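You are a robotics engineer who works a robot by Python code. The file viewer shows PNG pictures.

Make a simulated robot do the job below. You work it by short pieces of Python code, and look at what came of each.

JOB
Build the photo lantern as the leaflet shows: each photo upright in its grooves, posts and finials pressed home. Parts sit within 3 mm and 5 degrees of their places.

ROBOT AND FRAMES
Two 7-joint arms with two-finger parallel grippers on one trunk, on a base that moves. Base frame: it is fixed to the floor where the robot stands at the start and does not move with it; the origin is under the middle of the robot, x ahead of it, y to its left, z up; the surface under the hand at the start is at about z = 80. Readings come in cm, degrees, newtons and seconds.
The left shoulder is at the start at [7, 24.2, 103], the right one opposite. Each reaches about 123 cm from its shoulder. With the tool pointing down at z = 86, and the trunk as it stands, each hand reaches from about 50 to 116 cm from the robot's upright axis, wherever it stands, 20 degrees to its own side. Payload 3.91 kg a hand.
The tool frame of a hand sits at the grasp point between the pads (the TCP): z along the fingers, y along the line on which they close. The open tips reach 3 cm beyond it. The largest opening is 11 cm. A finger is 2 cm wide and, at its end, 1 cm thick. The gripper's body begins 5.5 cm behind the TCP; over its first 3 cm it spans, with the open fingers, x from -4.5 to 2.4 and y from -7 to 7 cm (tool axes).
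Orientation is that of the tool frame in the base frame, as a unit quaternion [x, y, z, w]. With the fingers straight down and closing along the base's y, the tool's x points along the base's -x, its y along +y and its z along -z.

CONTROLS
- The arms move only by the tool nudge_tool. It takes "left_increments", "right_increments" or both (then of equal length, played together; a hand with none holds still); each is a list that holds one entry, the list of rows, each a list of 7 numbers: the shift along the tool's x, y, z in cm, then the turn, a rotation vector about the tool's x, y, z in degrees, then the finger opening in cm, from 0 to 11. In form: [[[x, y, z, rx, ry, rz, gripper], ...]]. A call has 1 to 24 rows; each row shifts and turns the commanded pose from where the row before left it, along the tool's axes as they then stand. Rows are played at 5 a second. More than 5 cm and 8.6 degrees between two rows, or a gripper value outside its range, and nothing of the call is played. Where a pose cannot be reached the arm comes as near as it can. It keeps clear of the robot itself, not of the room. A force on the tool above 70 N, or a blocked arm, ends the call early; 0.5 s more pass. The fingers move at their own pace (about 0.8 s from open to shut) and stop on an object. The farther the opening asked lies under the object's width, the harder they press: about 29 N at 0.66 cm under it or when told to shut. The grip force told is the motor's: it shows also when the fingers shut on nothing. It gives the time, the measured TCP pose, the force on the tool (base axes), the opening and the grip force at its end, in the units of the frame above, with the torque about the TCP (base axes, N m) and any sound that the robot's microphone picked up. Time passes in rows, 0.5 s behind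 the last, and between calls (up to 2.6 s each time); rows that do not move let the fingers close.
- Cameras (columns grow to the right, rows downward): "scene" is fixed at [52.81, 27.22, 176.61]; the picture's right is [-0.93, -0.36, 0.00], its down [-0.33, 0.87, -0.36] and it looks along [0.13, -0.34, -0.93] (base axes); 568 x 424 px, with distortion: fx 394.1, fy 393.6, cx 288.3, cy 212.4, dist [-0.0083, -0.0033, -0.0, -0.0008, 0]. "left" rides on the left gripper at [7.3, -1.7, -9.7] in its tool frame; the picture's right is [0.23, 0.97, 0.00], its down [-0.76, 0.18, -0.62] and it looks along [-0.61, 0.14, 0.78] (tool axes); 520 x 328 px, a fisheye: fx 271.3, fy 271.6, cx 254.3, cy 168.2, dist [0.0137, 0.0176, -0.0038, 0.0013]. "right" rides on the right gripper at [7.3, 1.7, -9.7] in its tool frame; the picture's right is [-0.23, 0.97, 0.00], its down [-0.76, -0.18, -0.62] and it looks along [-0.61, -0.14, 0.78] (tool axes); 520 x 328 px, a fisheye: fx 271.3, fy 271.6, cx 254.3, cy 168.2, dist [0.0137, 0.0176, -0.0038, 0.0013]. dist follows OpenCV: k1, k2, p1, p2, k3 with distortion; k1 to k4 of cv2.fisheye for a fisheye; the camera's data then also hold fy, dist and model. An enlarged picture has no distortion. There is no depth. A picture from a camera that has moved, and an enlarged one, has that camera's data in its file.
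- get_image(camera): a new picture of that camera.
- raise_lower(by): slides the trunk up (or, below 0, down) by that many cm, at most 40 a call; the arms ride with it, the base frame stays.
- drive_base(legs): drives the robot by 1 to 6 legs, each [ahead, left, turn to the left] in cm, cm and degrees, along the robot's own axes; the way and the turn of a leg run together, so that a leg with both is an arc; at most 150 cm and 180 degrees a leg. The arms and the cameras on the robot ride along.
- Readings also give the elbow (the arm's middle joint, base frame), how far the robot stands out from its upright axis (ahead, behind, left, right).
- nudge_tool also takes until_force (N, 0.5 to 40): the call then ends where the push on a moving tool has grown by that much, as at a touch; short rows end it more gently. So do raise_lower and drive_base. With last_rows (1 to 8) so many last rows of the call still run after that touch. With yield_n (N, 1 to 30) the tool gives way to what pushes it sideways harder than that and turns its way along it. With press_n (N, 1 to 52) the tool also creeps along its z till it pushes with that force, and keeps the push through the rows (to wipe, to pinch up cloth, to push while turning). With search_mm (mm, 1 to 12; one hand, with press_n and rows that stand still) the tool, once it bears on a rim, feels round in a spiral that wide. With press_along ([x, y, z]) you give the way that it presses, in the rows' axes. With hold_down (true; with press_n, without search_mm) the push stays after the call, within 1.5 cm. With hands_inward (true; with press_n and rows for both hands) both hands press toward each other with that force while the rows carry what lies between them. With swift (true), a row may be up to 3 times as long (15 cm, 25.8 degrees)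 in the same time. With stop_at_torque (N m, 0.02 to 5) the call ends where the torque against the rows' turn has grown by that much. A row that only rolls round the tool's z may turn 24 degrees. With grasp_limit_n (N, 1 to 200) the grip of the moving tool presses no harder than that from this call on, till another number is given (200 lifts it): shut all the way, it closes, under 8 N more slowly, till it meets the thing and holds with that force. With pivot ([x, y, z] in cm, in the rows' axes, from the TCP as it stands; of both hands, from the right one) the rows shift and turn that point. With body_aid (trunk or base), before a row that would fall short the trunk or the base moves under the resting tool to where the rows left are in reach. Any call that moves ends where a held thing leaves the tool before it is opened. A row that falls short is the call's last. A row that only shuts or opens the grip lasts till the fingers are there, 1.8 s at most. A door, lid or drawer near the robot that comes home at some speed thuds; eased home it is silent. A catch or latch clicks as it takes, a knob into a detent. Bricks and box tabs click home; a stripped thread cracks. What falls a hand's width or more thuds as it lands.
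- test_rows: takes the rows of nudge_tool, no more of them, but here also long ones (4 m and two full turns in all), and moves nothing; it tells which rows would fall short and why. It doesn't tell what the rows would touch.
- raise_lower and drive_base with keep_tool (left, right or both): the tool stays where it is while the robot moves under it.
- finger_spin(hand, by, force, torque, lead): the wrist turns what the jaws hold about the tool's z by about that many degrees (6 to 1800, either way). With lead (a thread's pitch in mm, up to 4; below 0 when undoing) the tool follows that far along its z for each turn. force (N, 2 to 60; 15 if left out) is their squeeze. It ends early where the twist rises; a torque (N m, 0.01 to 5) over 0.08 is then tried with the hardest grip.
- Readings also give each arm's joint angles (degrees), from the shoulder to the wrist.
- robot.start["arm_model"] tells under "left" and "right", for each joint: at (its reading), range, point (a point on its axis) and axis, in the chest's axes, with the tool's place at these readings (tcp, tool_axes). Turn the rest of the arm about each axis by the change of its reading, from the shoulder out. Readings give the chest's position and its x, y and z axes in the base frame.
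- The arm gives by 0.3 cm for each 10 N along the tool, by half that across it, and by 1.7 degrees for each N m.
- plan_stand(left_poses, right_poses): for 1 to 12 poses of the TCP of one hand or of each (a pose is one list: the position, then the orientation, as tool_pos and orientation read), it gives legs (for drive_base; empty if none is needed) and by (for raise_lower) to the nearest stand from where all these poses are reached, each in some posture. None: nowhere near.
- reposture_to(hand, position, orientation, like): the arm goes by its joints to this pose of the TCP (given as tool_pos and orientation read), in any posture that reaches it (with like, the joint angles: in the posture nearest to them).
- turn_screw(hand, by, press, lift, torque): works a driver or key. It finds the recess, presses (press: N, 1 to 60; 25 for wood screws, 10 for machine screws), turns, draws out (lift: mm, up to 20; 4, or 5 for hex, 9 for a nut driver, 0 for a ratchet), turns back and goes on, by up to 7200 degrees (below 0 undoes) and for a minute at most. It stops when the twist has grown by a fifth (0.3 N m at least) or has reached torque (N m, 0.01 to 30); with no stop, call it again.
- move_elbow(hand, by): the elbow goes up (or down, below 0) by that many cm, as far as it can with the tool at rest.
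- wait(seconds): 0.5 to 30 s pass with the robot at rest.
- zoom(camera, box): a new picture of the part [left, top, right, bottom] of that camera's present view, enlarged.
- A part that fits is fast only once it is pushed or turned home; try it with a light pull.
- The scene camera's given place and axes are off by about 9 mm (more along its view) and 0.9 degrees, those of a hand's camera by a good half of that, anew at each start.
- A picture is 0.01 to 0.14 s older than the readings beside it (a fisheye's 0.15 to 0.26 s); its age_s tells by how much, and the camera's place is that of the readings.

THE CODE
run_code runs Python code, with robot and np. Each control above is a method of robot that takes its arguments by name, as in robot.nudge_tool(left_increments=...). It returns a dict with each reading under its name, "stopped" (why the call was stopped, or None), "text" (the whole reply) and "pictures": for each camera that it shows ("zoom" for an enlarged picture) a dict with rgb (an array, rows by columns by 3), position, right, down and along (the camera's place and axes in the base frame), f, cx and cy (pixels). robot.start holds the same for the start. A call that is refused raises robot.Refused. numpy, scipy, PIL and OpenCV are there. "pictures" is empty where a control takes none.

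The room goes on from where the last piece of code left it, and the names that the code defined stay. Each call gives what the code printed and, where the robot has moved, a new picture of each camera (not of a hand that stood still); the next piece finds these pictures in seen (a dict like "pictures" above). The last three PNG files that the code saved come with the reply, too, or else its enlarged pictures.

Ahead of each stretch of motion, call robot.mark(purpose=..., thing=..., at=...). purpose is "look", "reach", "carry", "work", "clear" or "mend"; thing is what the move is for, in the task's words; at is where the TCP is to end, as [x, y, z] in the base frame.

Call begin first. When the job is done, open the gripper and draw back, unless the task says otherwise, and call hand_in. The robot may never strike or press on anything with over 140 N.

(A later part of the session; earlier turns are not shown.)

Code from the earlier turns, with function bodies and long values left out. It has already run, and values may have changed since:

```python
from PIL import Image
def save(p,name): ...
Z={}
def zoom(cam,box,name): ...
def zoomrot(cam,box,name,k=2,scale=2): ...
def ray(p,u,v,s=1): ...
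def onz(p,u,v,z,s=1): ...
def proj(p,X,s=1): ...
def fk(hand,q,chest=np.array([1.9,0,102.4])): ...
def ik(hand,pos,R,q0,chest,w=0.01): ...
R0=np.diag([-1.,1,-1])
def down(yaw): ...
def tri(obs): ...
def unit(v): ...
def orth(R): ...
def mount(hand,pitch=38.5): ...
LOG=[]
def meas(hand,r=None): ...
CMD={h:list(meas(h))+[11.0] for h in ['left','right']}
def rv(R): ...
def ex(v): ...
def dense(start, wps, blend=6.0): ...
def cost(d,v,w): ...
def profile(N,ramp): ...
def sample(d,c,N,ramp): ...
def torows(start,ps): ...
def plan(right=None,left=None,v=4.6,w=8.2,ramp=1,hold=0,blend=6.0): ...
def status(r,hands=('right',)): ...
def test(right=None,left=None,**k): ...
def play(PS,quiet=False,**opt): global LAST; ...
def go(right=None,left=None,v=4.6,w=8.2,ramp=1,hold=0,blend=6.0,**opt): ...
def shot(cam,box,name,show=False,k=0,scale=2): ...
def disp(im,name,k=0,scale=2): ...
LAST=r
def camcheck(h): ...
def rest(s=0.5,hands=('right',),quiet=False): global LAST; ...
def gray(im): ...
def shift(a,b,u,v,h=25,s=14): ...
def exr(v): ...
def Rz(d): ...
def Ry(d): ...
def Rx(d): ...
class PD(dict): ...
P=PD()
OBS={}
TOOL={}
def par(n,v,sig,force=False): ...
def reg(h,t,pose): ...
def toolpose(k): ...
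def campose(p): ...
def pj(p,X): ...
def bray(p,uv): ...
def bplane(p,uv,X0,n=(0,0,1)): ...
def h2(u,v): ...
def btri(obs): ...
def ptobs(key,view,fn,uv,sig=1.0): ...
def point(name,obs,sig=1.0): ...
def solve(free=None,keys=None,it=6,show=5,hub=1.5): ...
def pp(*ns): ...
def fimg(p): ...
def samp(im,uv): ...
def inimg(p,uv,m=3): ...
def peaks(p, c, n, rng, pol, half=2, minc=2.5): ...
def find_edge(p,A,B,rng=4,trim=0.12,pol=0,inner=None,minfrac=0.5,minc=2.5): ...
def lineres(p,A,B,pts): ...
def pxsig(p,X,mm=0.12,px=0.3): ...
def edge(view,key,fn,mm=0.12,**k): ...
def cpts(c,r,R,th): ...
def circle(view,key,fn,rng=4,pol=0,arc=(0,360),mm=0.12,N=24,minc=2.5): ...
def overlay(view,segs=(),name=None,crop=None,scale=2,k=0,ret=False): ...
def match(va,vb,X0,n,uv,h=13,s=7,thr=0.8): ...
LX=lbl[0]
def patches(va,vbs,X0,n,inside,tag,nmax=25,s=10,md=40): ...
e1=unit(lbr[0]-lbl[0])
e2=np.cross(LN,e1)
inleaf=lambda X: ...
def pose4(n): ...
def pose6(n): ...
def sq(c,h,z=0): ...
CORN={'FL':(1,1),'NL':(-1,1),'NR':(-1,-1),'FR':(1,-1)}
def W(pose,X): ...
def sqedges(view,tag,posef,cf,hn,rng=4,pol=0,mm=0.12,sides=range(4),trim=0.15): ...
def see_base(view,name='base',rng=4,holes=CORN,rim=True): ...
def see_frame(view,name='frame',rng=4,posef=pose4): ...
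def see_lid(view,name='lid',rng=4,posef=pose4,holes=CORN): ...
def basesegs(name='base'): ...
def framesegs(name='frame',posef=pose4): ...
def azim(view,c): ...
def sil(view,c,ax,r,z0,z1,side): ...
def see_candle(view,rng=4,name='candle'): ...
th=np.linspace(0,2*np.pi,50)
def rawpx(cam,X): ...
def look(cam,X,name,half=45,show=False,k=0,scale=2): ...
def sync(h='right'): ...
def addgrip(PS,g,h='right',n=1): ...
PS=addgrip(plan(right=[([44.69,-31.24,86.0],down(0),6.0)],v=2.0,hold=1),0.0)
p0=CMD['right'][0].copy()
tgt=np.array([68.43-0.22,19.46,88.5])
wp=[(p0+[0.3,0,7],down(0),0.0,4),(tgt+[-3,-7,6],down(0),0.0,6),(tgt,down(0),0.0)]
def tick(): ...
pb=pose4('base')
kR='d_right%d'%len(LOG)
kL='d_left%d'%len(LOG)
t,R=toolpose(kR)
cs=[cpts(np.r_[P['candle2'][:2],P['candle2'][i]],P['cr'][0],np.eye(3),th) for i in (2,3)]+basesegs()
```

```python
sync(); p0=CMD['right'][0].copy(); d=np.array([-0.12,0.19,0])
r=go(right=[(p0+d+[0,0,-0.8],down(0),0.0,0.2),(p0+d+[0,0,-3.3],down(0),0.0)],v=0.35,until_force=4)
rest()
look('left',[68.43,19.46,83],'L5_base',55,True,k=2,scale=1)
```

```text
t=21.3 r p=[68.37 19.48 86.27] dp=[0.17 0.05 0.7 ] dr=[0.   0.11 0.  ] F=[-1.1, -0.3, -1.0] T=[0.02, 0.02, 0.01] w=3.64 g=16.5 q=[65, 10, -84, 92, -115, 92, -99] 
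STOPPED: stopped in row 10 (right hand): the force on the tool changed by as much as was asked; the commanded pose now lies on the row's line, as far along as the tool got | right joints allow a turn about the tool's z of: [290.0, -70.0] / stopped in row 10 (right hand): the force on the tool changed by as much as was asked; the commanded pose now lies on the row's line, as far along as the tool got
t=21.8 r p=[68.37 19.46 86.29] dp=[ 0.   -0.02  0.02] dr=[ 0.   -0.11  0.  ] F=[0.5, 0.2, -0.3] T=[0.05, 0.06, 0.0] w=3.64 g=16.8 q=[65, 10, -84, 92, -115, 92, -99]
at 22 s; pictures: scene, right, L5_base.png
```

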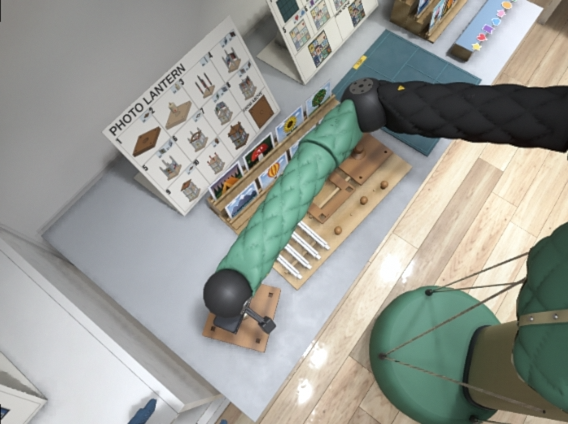

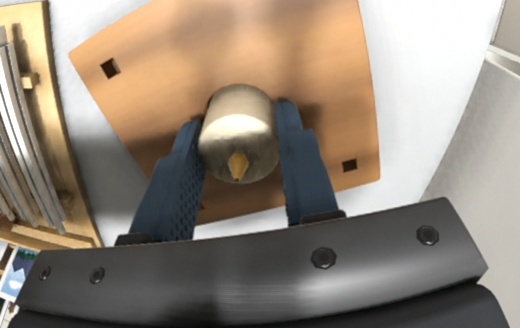

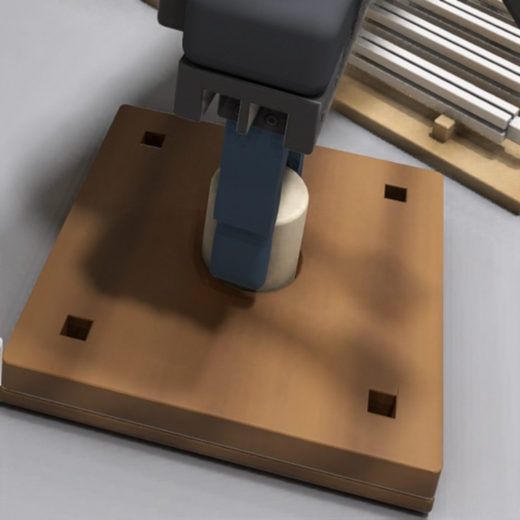

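```python
for l in LOG: print(l['clock'],l['chest position'],l['trunk travel left (down, up)'],l['right_joint angles'])
print(LAST['chest position'])
disp(Z['R4_posts']['rgb'],'a')
look('right',[58.5,7,82.3],'R5_ten',45,True)
look('left',[74.5,0,82.3],'L5_pin',25,True,k=2)
```

```text
4.4 [1.15, -0.08, 128.04] [-72.5, 21.5] [81.4, 46.9, -74.2, 94.7, -95.6, 99.5, -133.5]
9.0 [0.82, 0.22, 128.69] [-72.5, 21.5] [64.4, 74.6, -75.2, 144.5, -101.8, 89.5, -110.9]
10.8 [0.78, 0.09, 127.9] [-72.5, 21.5] [55.2, 74.9, -80.8, 141.4, -115.4, 82.0, -112.8]
13.7 [0.78, 0.09, 127.9] [-72.5, 21.5] [51.8, 73.4, -82.5, 138.7, -119.6, 78.9, -112.5]
17.8 [1.16, 0.61, 127.91] [-72.5, 21.5] [66.9, 10.2, -83.6, 93.8, -113.0, 92.9, -98.4]
18.8 [1.17, 0.62, 127.91] [-72.5, 21.5] [66.9, 10.2, -83.6, 93.7, -113.0, 92.9, -98.4]
21.3 [1.09, 0.62, 128.06] [-72.7, 21.3] [65.1, 9.7, -84.2, 92.0, -114.8, 91.6, -99.3]
[1.08, 0.62, 128.07]
at 22 s; pictures: a.png, R5_ten.png, L5_pin.png
```

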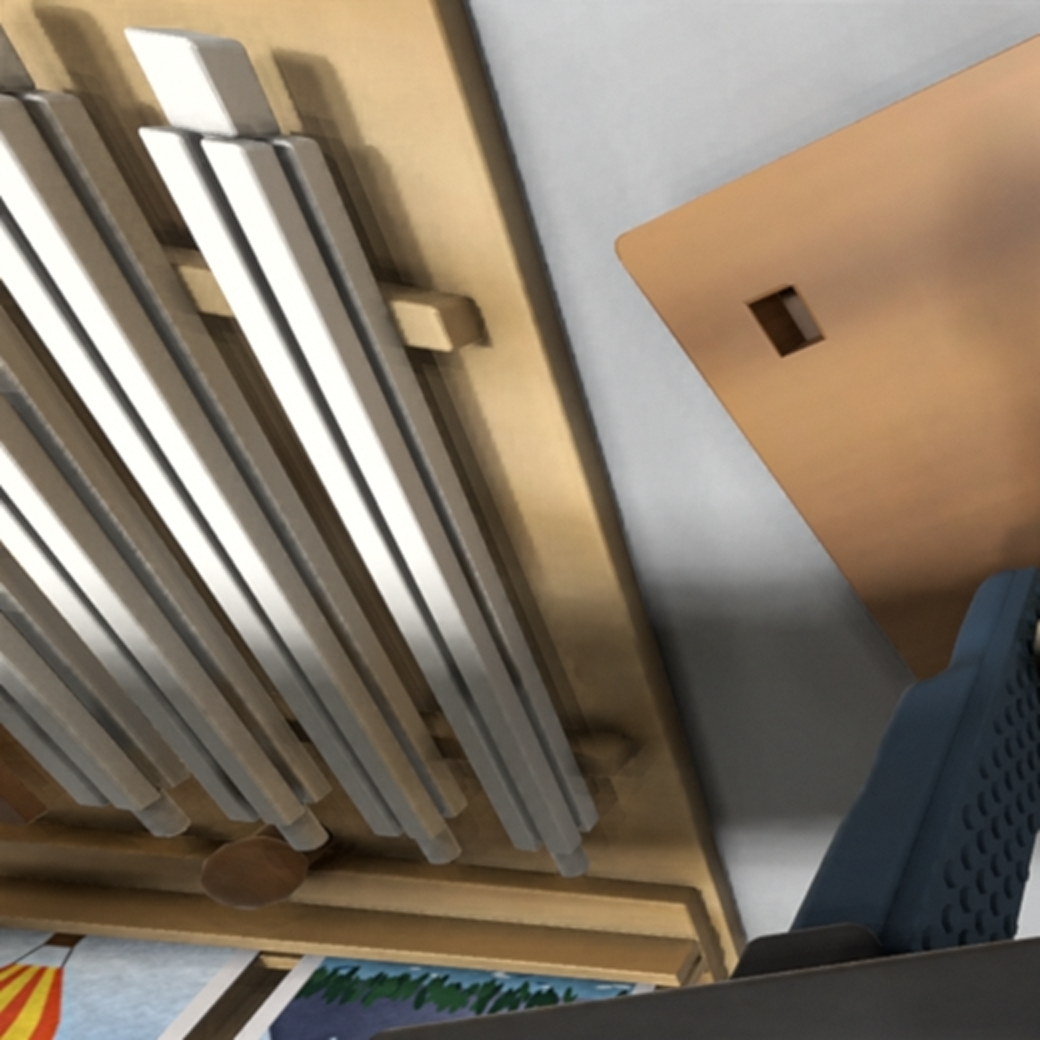

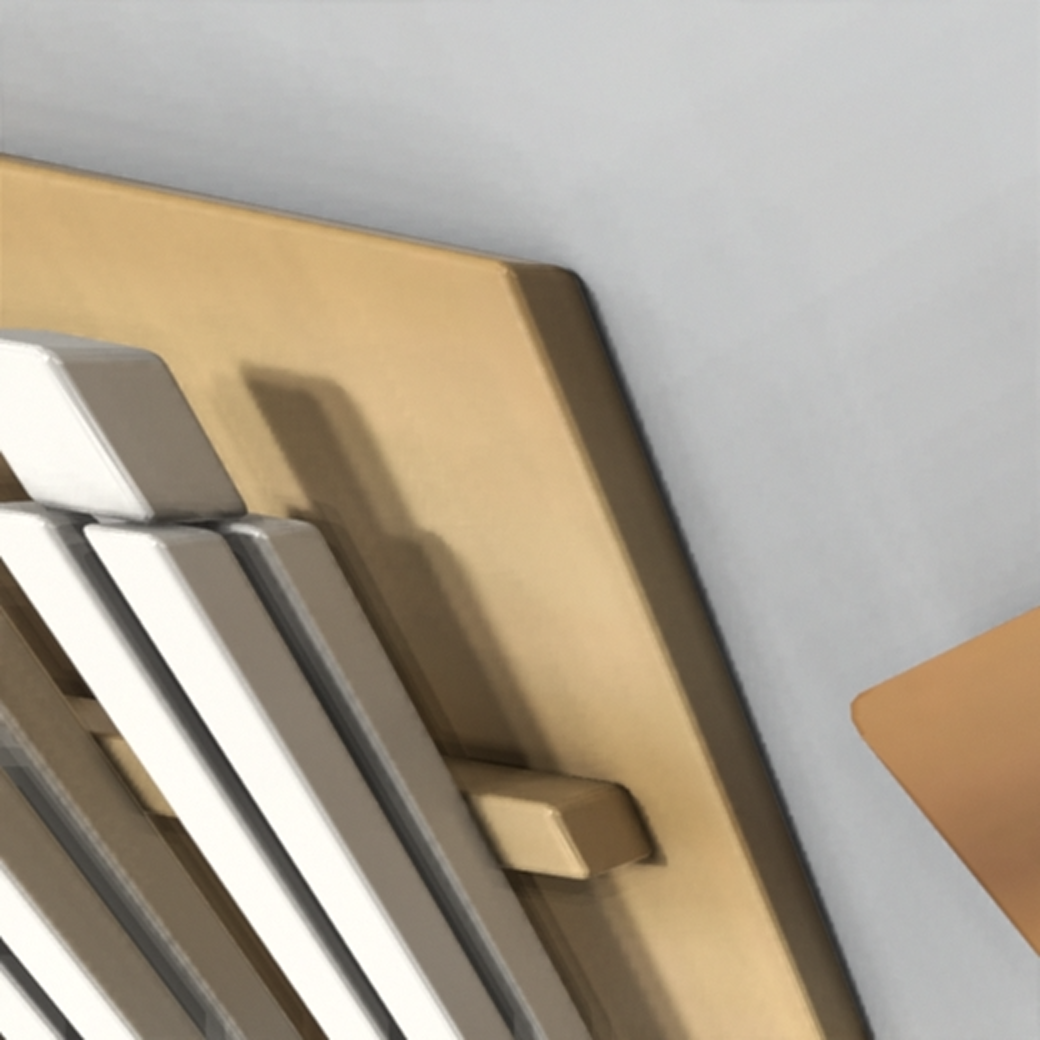

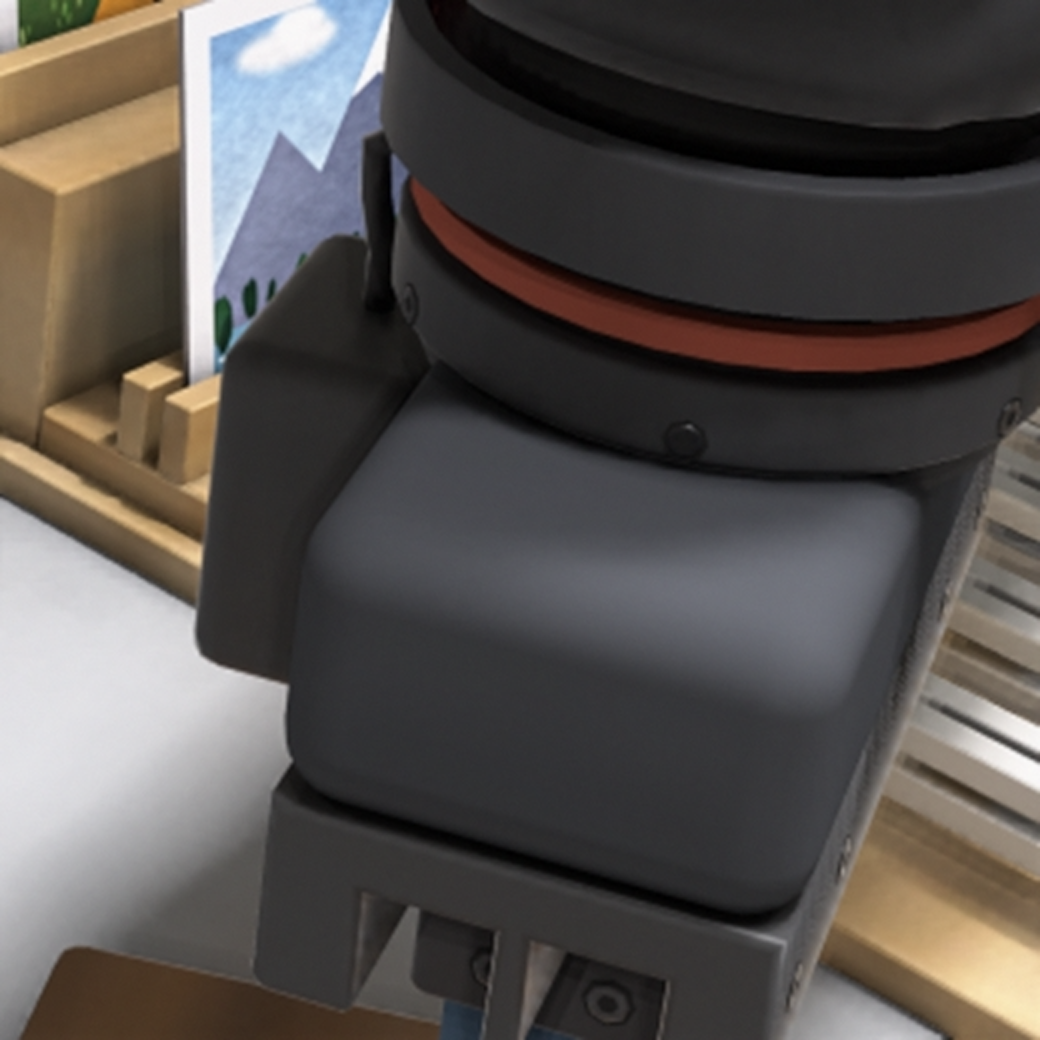

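```python
par('pw',0.7,.05); par('pg',0.15,.05); par('pL',16.0,.4); par('tw',0.45,.05); par('tL',1.1,.2); par('pinr',0.33,.05); par('pinL',1.3,.2)
BASEF={}
def obj(name,t0,R0_,sig):
    BASEF[name]=(np.array(t0,float),R0_); par(name,np.zeros(6),sig,True)
def opose(name):
    t0,R_=BASEF[name]; v=P[name]; return t0+v[:3],exr(v[3:])@R_
def held(name,t=None,h='right'):
    k=reg(h,len(LOG),meas(h)) if t is None else 'd_%s%d'%(h,t)
    def f():
        T,R=toolpose(k); t_,R_=opose(name); return T+R@t_,R@R_
    return f
def see_post(view,name,pf,z0=0.3,z1=15.7,rng=3,ends=('ten',),groove=True,sils=True,tag='',mm=0.12,minfrac=0.4):
    t,R=pf(); c=(campose(Z[view])[0]-t)@R; w=P['pw'][0]; n=0
    cs=[(1,1),(-1,1),(-1,-1),(1,-1)]
    def sil_ids(h):
        a=[np.arctan2(np.cross(-c[:2],np.array(k)*h-c[:2]),-c[:2]@(np.array(k)*h-c[:2])) for k in cs]
        return [cs[int(np.argmin(a))],cs[int(np.argmax(a))]]
    def rnd(k,h,r=0.045):
        d=unit(np.array(k)*h-c[:2]); nn=np.array([-d[1],d[0]]); nn*=np.sign(nn@np.array(k)); return -np.array(k)*r+nn*r
    if sils:
        for k in sil_ids(w):
            o=rnd(k,w)
            n+=edge(view,name+tag+'s%d%d'%k,lambda k=k,o=o:tuple(W(pf(),[np.r_[np.array(k)*P['pw'][0]+o,z] for z in (z0,z1)])),rng=rng,trim=0.02,mm=mm,minfrac=minfrac)
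    for ax in (0,1):
        for s in (1,-1):
            if s*c[ax]<w+0.35*abs(c[1-ax]): continue
            def X(a,b,z,ax=ax,s=s):
                v=np.zeros(3); v[ax]=s*a; v[1-ax]=b; v[2]=z; return v
            if groove:
                for e in (1,-1):
                    if abs(c[1-ax])>0.25*abs(c[ax]) and e*c[1-ax]<0: continue   # far lip is soft when seen aslant
                    n+=edge(view,name+tag+'g%d%d%d'%(ax,s,e),lambda X=X,e=e:tuple(W(pf(),[X(P['pw'][0],e*P['pg'][0],z) for z in (z0,z1)])),rng=min(rng,4),trim=0.02,pol=1,inner=W(pf(),X(w,0,z0)),mm=mm*1.5,minfrac=minfrac)
            if 'ten' in ends:
                n+=edge(view,name+tag+'te%d%d'%(ax,s),lambda X=X:tuple(W(pf(),[X(P['tw'][0]-.015,e*P['tw'][0],-P['tL'][0]+.015) for e in (1,-1)])),rng=rng,mm=mm*1.5) if c[2]>-1 else 0
            for nm,zf in (('sh',lambda:0.015),('top',lambda:P['pL'][0]-0.015)):
                if nm in ends:
                    for e in (1,-1):
                        n+=edge(view,name+tag+nm+'%d%d%d'%(ax,s,e),lambda X=X,e=e,zf=zf:tuple(W(pf(),[X(P['pw'][0]-.015,e*b,zf()) for b in (0.2,0.68)])),rng=rng,mm=mm*1.5,trim=0.05)
    if 'ten' in ends:
        for k in sil_ids(P['tw'][0]):
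            o=rnd(k,P['tw'][0])
            n+=edge(view,name+tag+'ts%d%d'%k,lambda k=k,o=o:tuple(W(pf(),[np.r_[np.array(k)*P['tw'][0]+o,z] for z in (-P['tL'][0]+0.05,-0.25)])),rng=rng,mm=mm)
    if 'pin' in ends:
        for s in (1,-1):
            def fn(s=s):
                t,R=pf(); return sil(view,t,R[:,2],P['pinr'][0],P['pL'][0]+0.4,P['pL'][0]+P['pinL'][0]-0.1,s)
            n+=edge(view,name+tag+'pin%d'%s,fn,rng=rng,mm=mm)
    return n
def postsegs(po):
    w,L,tw,tL=P['pw'][0],P['pL'][0],P['tw'][0],P['tL'][0]; th=np.linspace(0,2*np.pi,20); t,R=po
    S=[W(po,sq((0,0),w,z)) for z in (0,L)]+[W(po,sq((0,0),tw,-tL))]
    S+=[W(po,[[a*w,b*w,0],[a*w,b*w,L]]) for a,b in CORN.values()]+[W(po,[[a*tw,b*tw,0],[a*tw,b*tw,-tL]]) for a,b in CORN.values()]
    return S+[cpts(t+R[:,2]*(L+P['pinL'][0]),P['pinr'][0],R,th)]
# first guess: top face's middle at both shoulders
A_=btri([('zposts',h2(663,747)),('R4_posts',h2(195,135))]); print(A_)
zt=A_[0][2]
for i,(a,b) in enumerate([((663,747),(236,352)),((752,654),(324,266)),((838,565),(412,181)),((923,477),(497,98))]):
    A=bplane(Z['zposts'],h2(*a),zt);B=bplane(Z['zposts'],h2(*b),zt); d=B-A; print(A,np.linalg.norm(d),np.degrees(np.arctan2(d[1],d[0])))
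    obj('tp%d'%i,A-[0,0,.7],Rz(np.degrees(np.arctan2(d[1],d[0])))@Ry(90),[.5,.5,.5,0.02,0.02,1])
fr=['tp%d'%i for i in range(4)]+['pw','pg','pL','tw','tL','pinr']
for rng in [3,2]:
    for i in range(4):
        nm='tp%d'%i; pf=lambda nm=nm: opose(nm)
        print(see_post('zposts',nm,pf,rng=rng,ends=('ten','sh','top','pin')),end=' ')
        if i<2: print(see_post('R4_posts',nm,pf,z1=9,rng=rng*1.5,ends=('ten','sh') if i==0 else ()),end=' ')
        if i==0: print(see_post('R5_ten',nm,pf,z1=5,rng=rng*3,ends=()),see_post('L1_posts',nm,pf,rng=rng*1.3,ends=('pin',)),end=' ')
        if i==3: print(see_post('R1_posts',nm,pf,rng=rng*1.3,ends=()),end=' ')
    solve(free=fr,show=4)
pp(*fr)
Image.fromarray(np.hstack([overlay('zposts',postsegs(opose('tp0')),crop=(80,140,380,410),scale=2,ret=True),overlay('R4_posts',postsegs(opose('tp0')),crop=(40,0,310,270),ret=True)])).save('ov.png')
```

```text
(array([59.3 ,  6.67, 82.98]), [0.01, 0.01])
[59.31  6.67 82.98] 15.733326697419955 -22.222780896783078
[58.01  3.52 82.98] 15.766305858845952 -22.168729670260817
[56.73  0.45 82.98] 15.794717907203506 -22.519613158023812
[55.44 -2.64 82.98] 15.841453273112263 -22.651529990241006
11 8 1 6 12 4 11 10 4 fit: 67 obs, rms 3.06 worst [(('zposts', 'tp3ts11'), 18.0), (('R5_ten', 'tp0s11'), 15.7), (('L1_posts', 'tp0s11'), 5.7), (('R4_posts', 'tp0sh111'), 2.6)]
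12 8 2 6 11 4 10 11 4 fit: 68 obs, rms 2.10 worst [(('R5_ten', 'tp0s-1-1'), 11.6), (('R5_ten', 'tp0s11'), 9.6), (('L1_posts', 'tp0s11'), 6.3), (('zposts', 'tp0ts11'), 5.1)]
  tp0 [-0.035, -0.097, 0.047, 0.001, 0.008, 0.198] +- [0.01, 0.01, 0.01, 0.02, 0.02, 0.03]
  tp1 [0.012, -0.058, 0.099, 0.0, 0.002, -0.03] +- [0.01, 0.01, 0.01, 0.02, 0.02, 0.04]
  tp2 [0.022, -0.166, -0.016, -0.0, 0.0, 0.317] +- [0.01, 0.04, 0.14, 0.02, 0.02, 0.04]
  tp3 [0.023, -0.198, 0.039, 0.002, 0.005, 0.426] +- [0.01, 0.01, 0.01, 0.02, 0.02, 0.04]
  pw [0.69] +- [0.0]
  pg [0.15] +- [0.0]
  pL [15.822] +- [0.01]
  tw [0.429] +- [0.0]
  tL [1.1] +- [0.2]
  pinr [0.331] +- [0.0]
at 22 s; pictures: ov.png
```

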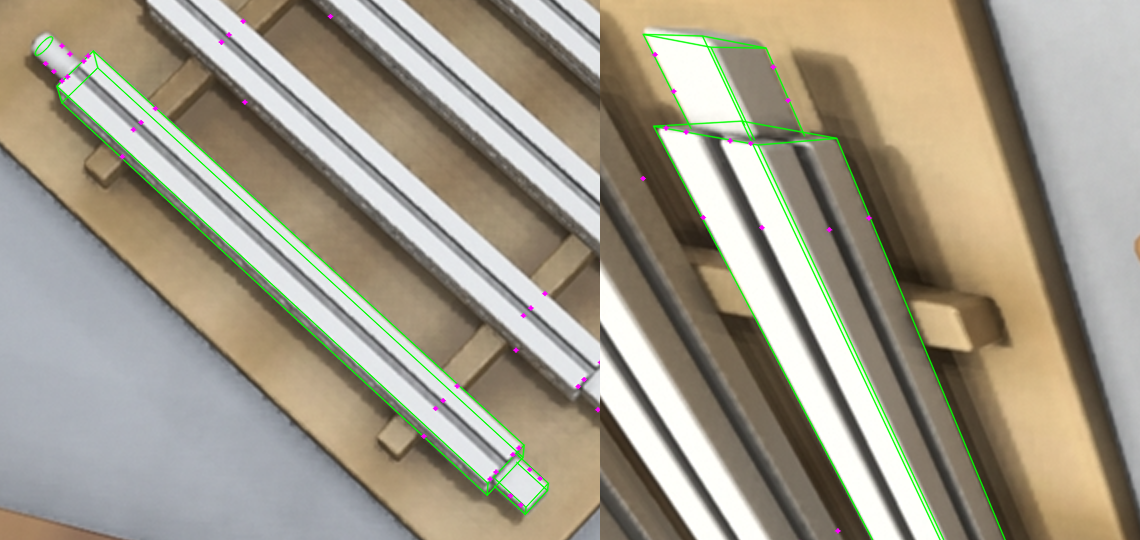

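```python
def prune(thr=4,keys=None):
    bad=[k for k in (keys or list(OBS)) if k in OBS and abs(OBS[k]()).max()>thr and np.median(abs(OBS[k]()))>thr/2.5]
    for k in bad: OBS.pop(k)
    return len(bad)
for k in list(OBS):
    if k[0]=='R5_ten': OBS.pop(k)
print(prune()); P['tL'][0]=1.15; solve(free=fr,show=3)
for i in range(4):
    t,R=opose('tp%d'%i); print(t,np.degrees(np.arctan2(R[1,2],R[0,2])))
t,R=toolpose('d_right0')
for uv in [(146,287),(205,270),(318,278),(445,438),(572,441),(740,610),(900,760),(1039,890)]:
    print(R.T@(bplane(Z['Rf_b'],h2(*uv),t+R[:,0]*0.95,R[:,0])-t))
t,R=toolpose('d_left0')
for uv in [(163,131),(160,296),(20,130)]: pass
p=Z['zbase']
for uv in [(160,135),(160,293),(25,130),(25,297)]:
    print('cam body',[np.round(R.T@(bplane(p,h2(*uv),z)-t),1) for z in (125,127)])
```

```text
2
fit: 64 obs, rms 0.72 worst [(('zposts', 'tp0ts-1-1'), 2.1), (('L1_posts', 'tp0pin-1'), 1.8), (('R4_posts', 'tp0s-1-1'), 1.8)]
[59.28  6.58 82.34] -22.06557792693416
[58.03  3.47 82.38] -22.199957996682933
[56.75  0.29 82.27] -22.202889771154542
[55.46 -2.84 82.32] -22.224665291731757
[0.95 5.54 3.06]
[0.95 5.94 3.13]
[0.95 6.5  2.68]
[0.95 6.41 0.47]
[0.95 6.94 0.19]
[ 0.95  6.93 -1.51]
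[ 0.95  6.95 -2.7 ]
[ 0.95  6.96 -3.54]
cam body [array([ 8.5, -3.7, -9.7]), array([  9.1,  -3.5, -11.7])]
cam body [array([ 9.5, -1.6, -9.7]), array([ 10.1,  -1.4, -11.7])]
cam body [array([ 6.5, -3. , -9.7]), array([  7.2,  -2.8, -11.7])]
cam body [array([ 7.7, -0.8, -9.7]), array([  8.3,  -0.7, -11.7])]
at 22 s; pictures: none, as the robot has not moved
```

```python
def grid(x,y,z,d=0.6):
    a=[np.linspace(lo,hi,max(2,int(np.ceil((hi-lo)/d))+1)) for lo,hi in (x,y,z)]
    G=np.stack(np.meshgrid(*a,indexing='ij'),-1); m=np.zeros(G.shape[:3],bool)
    m[0]=m[-1]=True; m[:,0]=m[:,-1]=True; m[:,:,0]=m[:,:,-1]=True
    return G[m]
def handpts(g,s=1):
    h=g/2; parts={}
    parts['finger']=np.vstack([grid((-1,1),(h,h+1),(0.4,3.05))*[1,k,1] for k in (1,-1)]+[grid((-1,1),(h,h+1.5),(-5.5,0.4))*[1,k,1] for k in (1,-1)])
    parts['body']=np.vstack([grid((-2.4,2.4),(-7,7),(-13,-5.5),0.8),grid((-4.6,-2.4),(-4,4),(-13,-5.5),0.8)])
    parts['cam']=np.vstack([grid((5.8,10),(0.3,3.9),(-12.6,-8.3),0.8),grid((2.4,7),(0,2.5),(-14,-11),0.8)])*[1,s,1]
    u=np.random.RandomState(0).randn(300,3); u/=np.linalg.norm(u,axis=1)[:,None]
    parts['wrist']=np.vstack([u*5.5+[0,0,-19],u*4+[0,0,-14]])
    return parts
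OBST={}
def box(name,t,R,lo,hi): OBST[name]=(np.array(t,float),R,np.array(lo,float),np.array(hi,float))
def bdist(X,b):
    t,R,lo,hi=b; Y=(X-t)@R; d=np.maximum(lo-Y,Y-hi); return np.linalg.norm(np.maximum(d,0),axis=1)+np.minimum(d.max(1),0)
def clear(PS,h='right',load=None,skip=(),lim=2.0,gw=None):
    ps=[tuple(CMD[h])]+list(PS[h]); best={}
    for i,(a,b) in enumerate(zip(ps[:-1],ps[1:])):
        parts=handpts(gw or max(b[2],0.2),1 if h=='right' else -1)
        if load is not None: parts['load']=load
        for t in (0.33,0.67,1):
            p=a[0]*(1-t)+b[0]*t; R=a[1]@ex(rv(a[1].T@b[1])*t)
            for pn,X in parts.items():
                Xw=p+X@R.T
                for on,bx in OBST.items():
                    if on in skip: continue
                    d=bdist(Xw,bx).min()
                    if d<best.get((pn,on),(lim,))[0]: best[(pn,on)]=(round(float(d),2),i)
    print(len(ps)-1,'rows; near:',sorted(best.items(),key=lambda kv:kv[1][0]))
TY=-22.25; RT=Rz(TY); I3=np.eye(3)
box('table',[0,0,0],I3,[35,-80,70],[130,41,80]); box('tray',[58.6,9.9,0],RT,[0,-47,80],[31,0,80.6])
box('base',*pose4('base'),[-7.5,-7.5,-2],[7.5,7.5,0]); box('candle',*pose4('base'),[-1.7,-1.7,0],[1.7,1.7,5.1])
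box('white',[69,41,0],Rz(-30),[0,0,0],[60,80,94])
for i in range(4): box('tp%d'%i,*opose('tp%d'%i),[-.7,-.7,-1.2],[.7,.7,17.1])
box('rack1',P['m_mo1']*[1,1,0],RT,[-2.2,-44,80],[0.3,0.3,89]); box('rack2',P['m_te1']*[1,1,0],RT,[-2.2,-44,80],[0.3,0.3,93])
box('frame',*pose4('frame'),[-6.8,-6.8,-0.4],[6.8,6.8,0]); box('lid',*pose4('lid'),[-7,-7,-0.5],[7,7,0]); box('knob',*pose4('lid'),[-1.2,-1.2,0],[1.2,1.2,3.6])
box('leaflet',LX,np.c_[e1,e2*np.sign(e2[2]),np.cross(e1,e2*np.sign(e2[2]))],[0,0,-0.5],[43,31,0.5])
f4=btri([('zposts',h2(388,62)),('Lph',h2(520,217))]); print(f4); box('fin3',f4[0],I3,[-1.1,-1.1,-2],[1.1,1.1,1.1])
def left_obst():
    p,R=meas('left'); box('lefthand',p,R,[-4.6,-7,-25],[2.4,7,3.1])
left_obst()
AL=40; ZG=2.2; LG=5.4
def postgrasp(nm):
    t,R=opose(nm); yaw=np.degrees(np.arctan2(R[1,2],R[0,2])); Rg=Rz(yaw)@Ry(AL)@R0
    return t+R[:,2]*LG-Rg[:,2]*ZG,Rg
pg_,Rg=postgrasp('tp0'); sync(); p0=CMD['right'][0].copy()
wp=[(p0+[0,0,6.5],down(0),5.2,3),(pg_+[0,2,9],Rz(-17)@Ry(30)@R0,2.4,4),(pg_+[0,0,3.0],Rg,2.4)]
CMD['right'][2]=5.2; clear(plan(right=wp)); test(right=wp); CMD['right'][2]=0.0
```

```text
(array([73.39, -8.82, 82.6 ]), [0.02, 0.02])
8 rows; near: [(('finger', 'candle'), (-0.4, 1)), (('finger', 'tp1'), (1.07, 7)), (('finger', 'tp0'), (1.12, 7)), (('finger', 'base'), (1.96, 0))]
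8 rows: every row is in reach
at 22 s; pictures: scene
```

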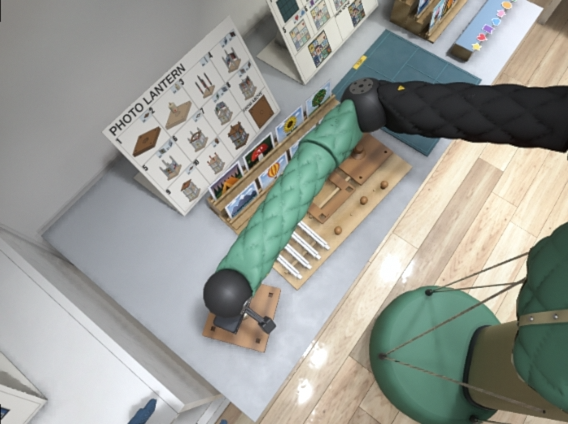

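```python
def pregrip(PS,g,h='right',n=1):
    p,R,_=CMD[h]; PS[h]=[(p,R,g)]*n+PS[h]; return PS
wp=[(p0+[0,0,7],down(0),5.2,2.5),(p0+[-1,-5,7.5],Rz(-6)@Ry(10)@R0,5.2,3),(pg_+[0,1,8],Rz(-19)@Ry(34)@R0,2.4,4),(pg_+[0,0,2.6],Rg,2.4)]
PS=pregrip(plan(right=wp,ramp=2,hold=2),5.2); clear(PS)
robot.mark(purpose='clear',thing='candle',at=(p0+[0,0,7]).tolist())
r=play({'right':PS['right'][:1]})
robot.mark(purpose='reach',thing='post 1',at=pg_.tolist())
r=play({'right':PS['right'][1:]}); rest(1.0); tick()
po=opose('tp0')
look('right',W(po,[0,0,1.5]),'R6_post',70,True); look('left',[68.43,19.46,83],'L6_base',55,True,k=2,scale=1); shot('scene',[195,277,290,348],'S6_base')
```

```text
13 rows; near: [(('finger', 'candle'), (0.72, 2)), (('finger', 'tp1'), (0.73, 10)), (('finger', 'tp0'), (0.79, 12)), (('finger', 'base'), (1.24, 0))]
t=22.3 r p=[68.39 19.5  86.28] dp=[ 0.02  0.04 -0.01] dr=[0.   0.11 0.  ] F=[-0.6, 0.0, -1.3] T=[-0.02, -0.02, 0.01] w=5.18 g=0.1 q=[65, 10, -84, 92, -115, 92, -99]  | right joints allow a turn about the tool's z of: [290.0, -70.0]
t=24.8 r p=[65.63  3.96 86.6 ] dp=[ 0.04 -0.06 -0.02] dr=[ 0.34 -0.02 -0.26] F=[0.1, 0.2, -0.2] T=[0.02, 0.01, 0.02] w=2.38 g=0.0 q=[55, 24, -70, 92, -82, 97, -93]  | right joints allow a turn about the tool's z of: [270.0, -80.0]
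t=25.8 r p=[65.63  3.97 86.62] dp=[ 0.04 -0.05 -0.  ] dr=[ 0.13  0.02 -0.19] F=[-0.1, 0.0, -0.4] T=[0.02, 0.03, -0.02] w=2.38 g=0.0 q=[55, 24, -70, 92, -82, 97, -93]
at 26 s; pictures: scene, right, R6_post.png, L6_base.png
```

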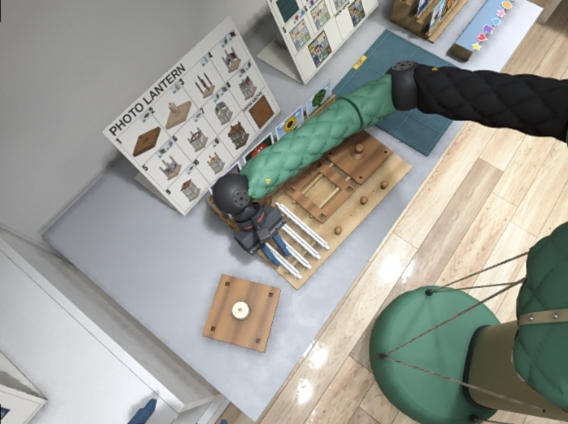

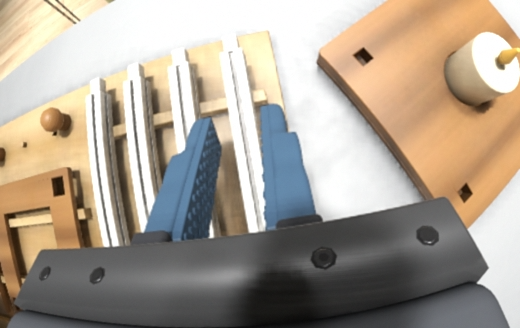

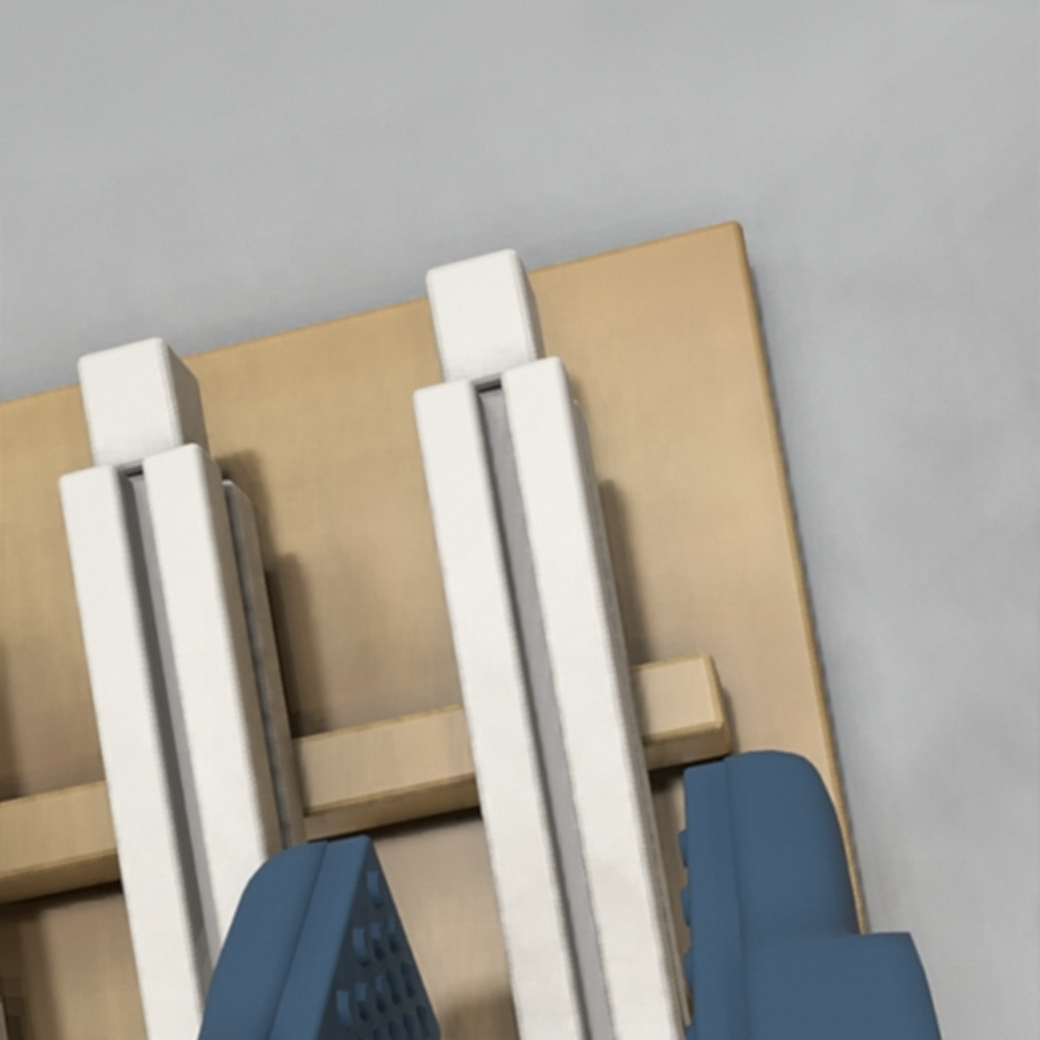

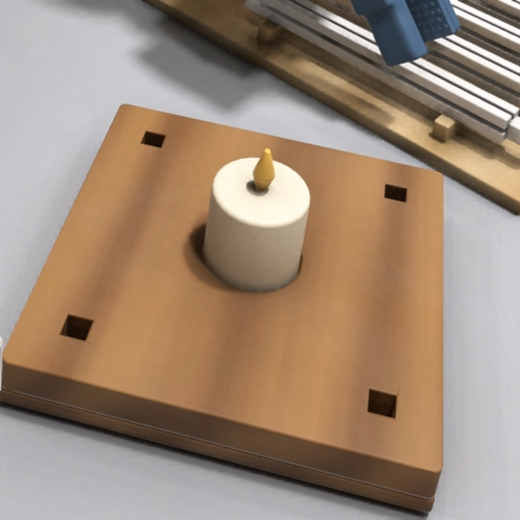

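```python
BN=['base']
def newbase(sig=0.3):
    old=BN[-1]; nm='base%d'%len(BN); BN.append(nm); par(nm,P[old],[sig,sig,1,3*sig],True)
    OBS[('link',nm)]=lambda: np.array([(P[nm][2]-P[old][2])/0.002]); return nm
def tnow(h='right'): return reg(h,len(LOG),meas(h))
def hole(k,name=None): return W(pose4(name or BN[-1]),np.r_[np.array(CORN[k])*P['S'][0],0])
B=newbase()
look('right',hole('NR'),'R6_NR',45); look('right',hole('FR'),'R6_FR',45); look('right',W(pose4('frame'),[-4.5,4.5,0]),'R6_frame',50); look('right',W(opose('tp2'),[0,0,2]),'R6_p2',60)
for k in list(OBS):
    if k[1].startswith('fing'): OBS.pop(k)
par('ftip',[0.95,0.0,3.05],[0.05,0.05,0.15],True)
def fingobs(view,uv,sx,sy,w,sig,h='right'):
    k='d_%s%d'%(h,Z[view]['t'])
    def fn():
        t,R=toolpose(k); f=P['ftip']; return t+R@np.array([sx*f[0],sy*(w/2+f[1]),f[2]])
    ptobs('fing%d%d'%(sx,sy),view,fn,h2(*uv),sig)
tnow()
fingobs('Rf_a',(785,258),1,-1,11.01,3); fingobs('Rf_b',(146,287),1,1,11.01,3); fingobs('R6_post',(685,768),1,1,2.38,2); fingobs('R6_post',(371,837),1,-1,2.38,2)
fingobs('S_rf0',(664,379),1,-1,11.01,2); fingobs('S_rf0',(597,358),-1,-1,11.01,2)
for rng in [8,4]:
    print(see_base('S6_base',B,rng=rng/2,rim=False),see_base('L6_base',B,rng=rng/2,rim=False),see_base('R6_NR',B,rng,['NR'],False),see_base('R6_FR',B,rng,['FR'],False),see_frame('R6_frame',rng=rng),end=' ')
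    print([see_post(v,'tp%d'%i,lambda i=i:opose('tp%d'%i),z1=z1,rng=rng,ends=('ten','sh')) for v,i,z1 in [('R6_post',0,6),('R6_post',1,3.5),('R6_p2',2,5),('R6_p2',3,5)]])
    solve(show=4)
print(prune()); solve(show=3)
pp('scene','right','left',B,'base','ftip','tp0','pw','pg','tw','tL','S','bh',tnow())
overlay('R6_post',postsegs(opose('tp0')),crop=(0,100,400,520),scale=2)
```

```text
16 16 2 4 5 [6, 4, 5, 5]
fit: 429 obs, rms 1.14 worst [(('R6_frame', 'framein1'), 18.1), (('R6_post', 'tp0ts11'), 12.4), (('R6_p2', 'tp2g11-1'), 10.3), (('R6_NR', 'base1NR2'), 4.1)]
16 16 4 4 6 [8, 7, 10, 10]
fit: 447 obs, rms 0.66 worst [(('R6_NR', 'base1NR2'), 5.5), (('Lbase', 'baseFL2'), 3.8), (('S6_base', 'base1NL0'), 3.4), (('S_base', 'baseNL0'), 3.1)]
1
fit: 446 obs, rms 0.63 worst [(('Lbase', 'baseFL2'), 3.9), (('S6_base', 'base1NL0'), 3.2), (('S_base', 'baseNL0'), 3.1)]
  scene [0.311, 0.444, 0.586, 0.843, -0.336, -0.125] +- [0.1, 0.07, 0.09, 0.04, 0.05, 0.03]
  right [-0.63, 0.487, 0.562, -0.121, 0.47, -0.372] +- [0.03, 0.02, 0.06, 0.05, 0.04, 0.04]
  left [0.293, -0.205, -0.395, -0.764, -0.22, 0.184] +- [0.05, 0.04, 0.07, 0.05, 0.05, 0.05]
  base1 [68.463, 19.457, 82.205, 6.749] +- [0.03, 0.03, 0.06, 0.04]
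  base [68.394, 19.445, 82.206, 6.797] +- [0.03, 0.03, 0.06, 0.04]
  ftip [0.943, 0.067, 2.901] +- [0.03, 0.02, 0.08]
  tp0 [-0.014, -0.033, 0.262, 0.001, 0.004, 0.019] +- [0.03, 0.03, 0.06, 0.02, 0.02, 0.05]
  pw [0.689] +- [0.0]
  pg [0.148] +- [0.0]
  tw [0.431] +- [0.0]
  tL [1.1] +- [0.2]
  S [5.431] +- [0.0]
  bh [0.479] +- [0.0]
  d_right10 [0.069, 0.046, -0.025, -0.024, -0.022, 0.022] +- [0.03, 0.02, 0.03, 0.04, 0.05, 0.04]
at 26 s; pictures: ov_R6_post.png
```

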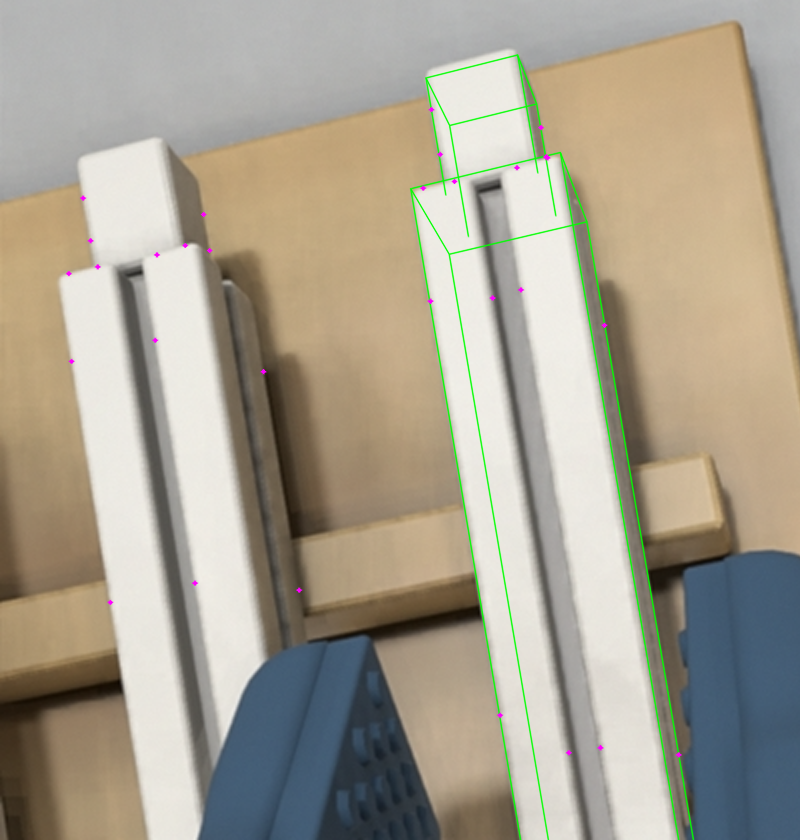

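```python
p=Z['R6_post']; po=opose('tp0'); tw=P['tw'][0]
print((campose(p)[0]-po[0])@po[1],[k for k in OBS if k[0]=='R6_post'])
A,B_=W(po,[[-tw,tw,-1.1],[-tw,-tw,-1.1]]); print(pj(p,A),pj(p,B_),find_edge(p,A,B_,rng=8))
print((bplane(p,h2(470,259),W(po,[-tw,0,0]),po[1][:,0])-po[0])@po[1])
```

```text
[-15.34   2.16   7.69] [('R6_post', 'fing11'), ('R6_post', 'fing1-1'), ('R6_post', 'tp0s-1-1'), ('R6_post', 'tp0s11'), ('R6_post', 'tp0g0-11'), ('R6_post', 'tp0g0-1-1'), ('R6_post', 'tp0sh0-11'), ('R6_post', 'tp0sh0-1-1'), ('R6_post', 'tp0ts-1-1'), ('R6_post', 'tp0ts11'), ('R6_post', 'tp1s-1-1'), ('R6_post', 'tp1s11'), ('R6_post', 'tp1g0-11'), ('R6_post', 'tp1sh0-11'), ('R6_post', 'tp1sh0-1-1'), ('R6_post', 'tp1ts-1-1'), ('R6_post', 'tp1ts11')]
[258.31 127.03] [212.47 138.51] [[247.03 125.75]
 [222.74 132.01]]
[-0.43  0.   -1.17]
at 26 s; pictures: none, as the robot has not moved
```

```python
par('tL',1.19,.03,True)
def sync(h='right'):
    k='d_%s%d'%(h,len(LOG))
    if k in TOOL and np.linalg.norm(TOOL[k][0]-meas(h)[0])<0.1: CMD[h][0],CMD[h][1]=toolpose(k)
    else: CMD[h][0],CMD[h][1]=meas(h)
for v,i,z1 in [('R6_post',0,6),('R6_post',1,3.5),('R6_p2',2,5),('R6_p2',3,5)]: see_post(v,'tp%d'%i,lambda i=i:opose('tp%d'%i),z1=z1,rng=4,ends=('ten','sh'))
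solve(show=2); pp('tL')
for i in range(4):
    t,R=opose('tp%d'%i); print(t,np.degrees(np.arctan2(R[1,2],R[0,2]))); box('tp%d'%i,t,R,[-.7,-.7,-1.2],[.7,.7,17.1])
box('tray',[58.6,9.9,0],RT,[0,-47,80],[31,0,80.85])
pg_,Rg=postgrasp('tp0'); sync()
PS=plan(right=[(pg_,Rg,2.4)],v=1.2,hold=2); clear(PS,lim=1)
r=play(addgrip(PS,0.0),grasp_limit_n=200); rest(); tick()
look('right',W(opose('tp0'),[0,0,1.5]),'R7_post',70,True,scale=1)
```

```text
fit: 452 obs, rms 0.63 worst [(('Lbase', 'baseFL2'), 3.9), (('S6_base', 'base1NL0'), 3.2)]
  tL [1.194] +- [0.01]
[59.3   6.63 82.55] -22.19978186954475
[58.02  3.48 82.55] -22.209534098862594
[56.73  0.34 82.56] -22.21733828402336
[55.44 -2.81 82.56] -22.22700201916754
5 rows; near: [(('finger', 'tp1'), (0.04, 4)), (('finger', 'tray'), (0.4, 2)), (('finger', 'tp0'), (0.5, 4))]
t=27.3 r p=[65.46  4.07 84.19] dp=[-0.15  0.01 -0.04] dr=[0.06 0.03 0.09] F=[0.9, -1.2, 0.5] T=[-0.01, -0.03, 0.01] w=1.34 g=29.0 q=[54, 24, -71, 91, -83, 96, -94]  | right joints allow a turn about the tool's z of: [270.0, -70.0]
t=27.8 r p=[65.46  4.07 84.19] dp=[-0.15  0.01 -0.04] dr=[0.06 0.03 0.09] F=[0.3, -0.3, 0.2] T=[-0.02, 0.02, 0.02] w=1.34 g=28.7 q=[54, 24, -71, 91, -83, 96, -94]
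at 28 s; pictures: scene, right, R7_post.png
```

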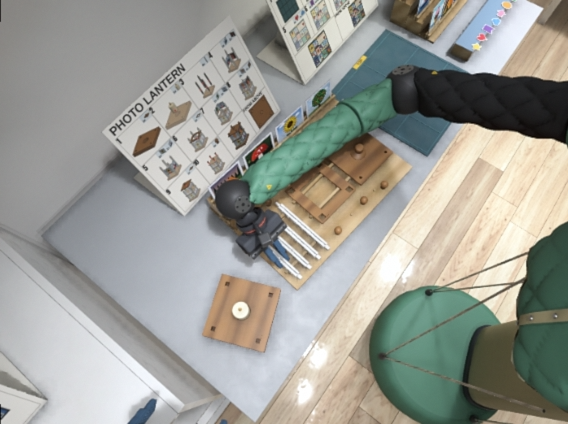

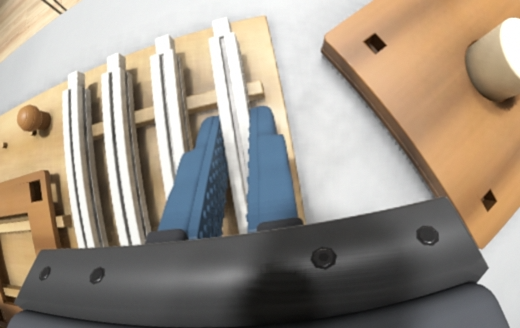

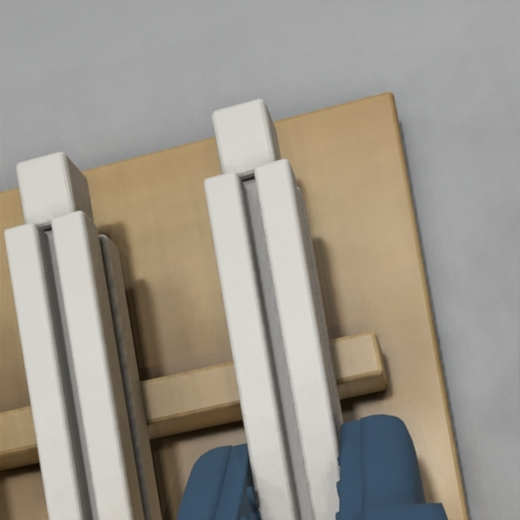

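```python
def inhand_post(nm,src):
    T,R=toolpose(tnow()); t,Rp=opose(src); t_=R.T@(t-T); R_=R.T@Rp
    # the pads centre and square it
    z=unit(R_[:,2]*[1,0,1]); y=np.array([0,1.,0]); R_=np.c_[np.cross(y,z),y,z]; t_[1]=0
    obj(nm,t_,R_,[.1,.05,.1,.3,1.0,.3]); return t_,R_
def tool_for(nm,t,R):
    t_,R_=opose(nm); Rt=R@R_.T; return t-Rt@t_,Rt
def post_load(nm): return W(opose(nm),np.vstack([grid((-.7,.7),(-.7,.7),(0,15.8)),grid((-.45,.45),(-.45,.45),(-1.2,17.1))]))
look('right',hole('NR'),'R7_NR',45); look('right',W(opose('tp2'),[0,0,2]),'R7_p2',60)
for rng in [6,3]:
    see_base('R7_NR',B,rng,['NR'],False); [see_post(v,'tp%d'%i,lambda i=i:opose('tp%d'%i),z1=z1,rng=rng,ends=('ten','sh')) for v,i,z1 in [('R7_post',1,3.5),('R7_p2',2,5),('R7_p2',3,5)]]
    solve(free=[tnow()],show=2)
pp(tnow()); print(inhand_post('h0','tp0'))
for rng in [5,3]:
    print(see_post('R7_post','h0',held('h0'),z1=3.8,rng=rng,ends=('ten','sh'))); solve(free=['h0'],show=2)
pp('h0')
box('base',*pose4(B),[-7.5,-7.5,-2],[7.5,7.5,0]); box('candle',*pose4(B),[-1.7,-1.7,0],[1.7,1.7,5.1]); OBST.pop('tp0')
sync(); p0,Ra=CMD['right'][:2]; ph,Rh=tool_for('h0',hole('FL')+[0,0,1.2+0.9],pose4(B)[1])
def mid(Ra,Rb,t): return Ra@ex(rv(Ra.T@Rb)*t)
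wp=[(p0+[0,0,6],Ra,0.0,3),(np.array([67,14,97.5]),mid(Ra,Rh,0.55),0.0,6),(ph+[0,0,6],Rh,0.0,3),(ph,Rh,0.0)]
PS=plan(right=wp,ramp=2,hold=2); clear(PS,load=post_load('h0'),gw=1.4); test(right=wp)
```

```text
fit: 39 obs, rms 0.62 worst [(('R7_NR', 'base1NR0'), 2.6), (('R7_NR', 'base1NR2'), 1.7)]
fit: 39 obs, rms 0.62 worst [(('R7_NR', 'base1NR0'), 2.7), (('R7_NR', 'base1NR2'), 1.6)]
  d_right12 [-0.005, 0.038, -0.013, -0.081, 0.032, -0.121] +- [0.0, 0.01, 0.01, 0.04, 0.05, 0.02]
(array([4.04, 0.  , 5.53]), array([[-0.64,  0.  , -0.77],
       [ 0.  ,  1.  ,  0.  ],
       [ 0.77,  0.  , -0.64]]))
9
fit: 9 obs, rms 0.52 worst [(('R7_post', 'h0g0-1-1'), 1.4), (('R7_post', 'h0sh0-11'), 1.0)]
9
fit: 9 obs, rms 0.50 worst [(('R7_post', 'h0g0-1-1'), 1.3), (('R7_post', 'h0sh0-11'), 1.0)]
  h0 [-0.003, 0.008, -0.02, -0.035, 0.227, 0.019] +- [0.01, 0.01, 0.07, 0.22, 0.57, 0.2]
18 rows; near: [(('finger', 'tp1'), (0.67, 0)), (('finger', 'tray'), (0.83, 0)), (('load', 'base'), (0.9, 17)), (('load', 'tray'), (1.42, 0)), (('finger', 'table'), (1.68, 0)), (('load', 'candle'), (1.72, 11)), (('load', 'tp1'), (1.98, 0))]
15 rows: every row is in reach
at 28 s; pictures: scene, 127_zoom.png, 128_zoom.png
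```

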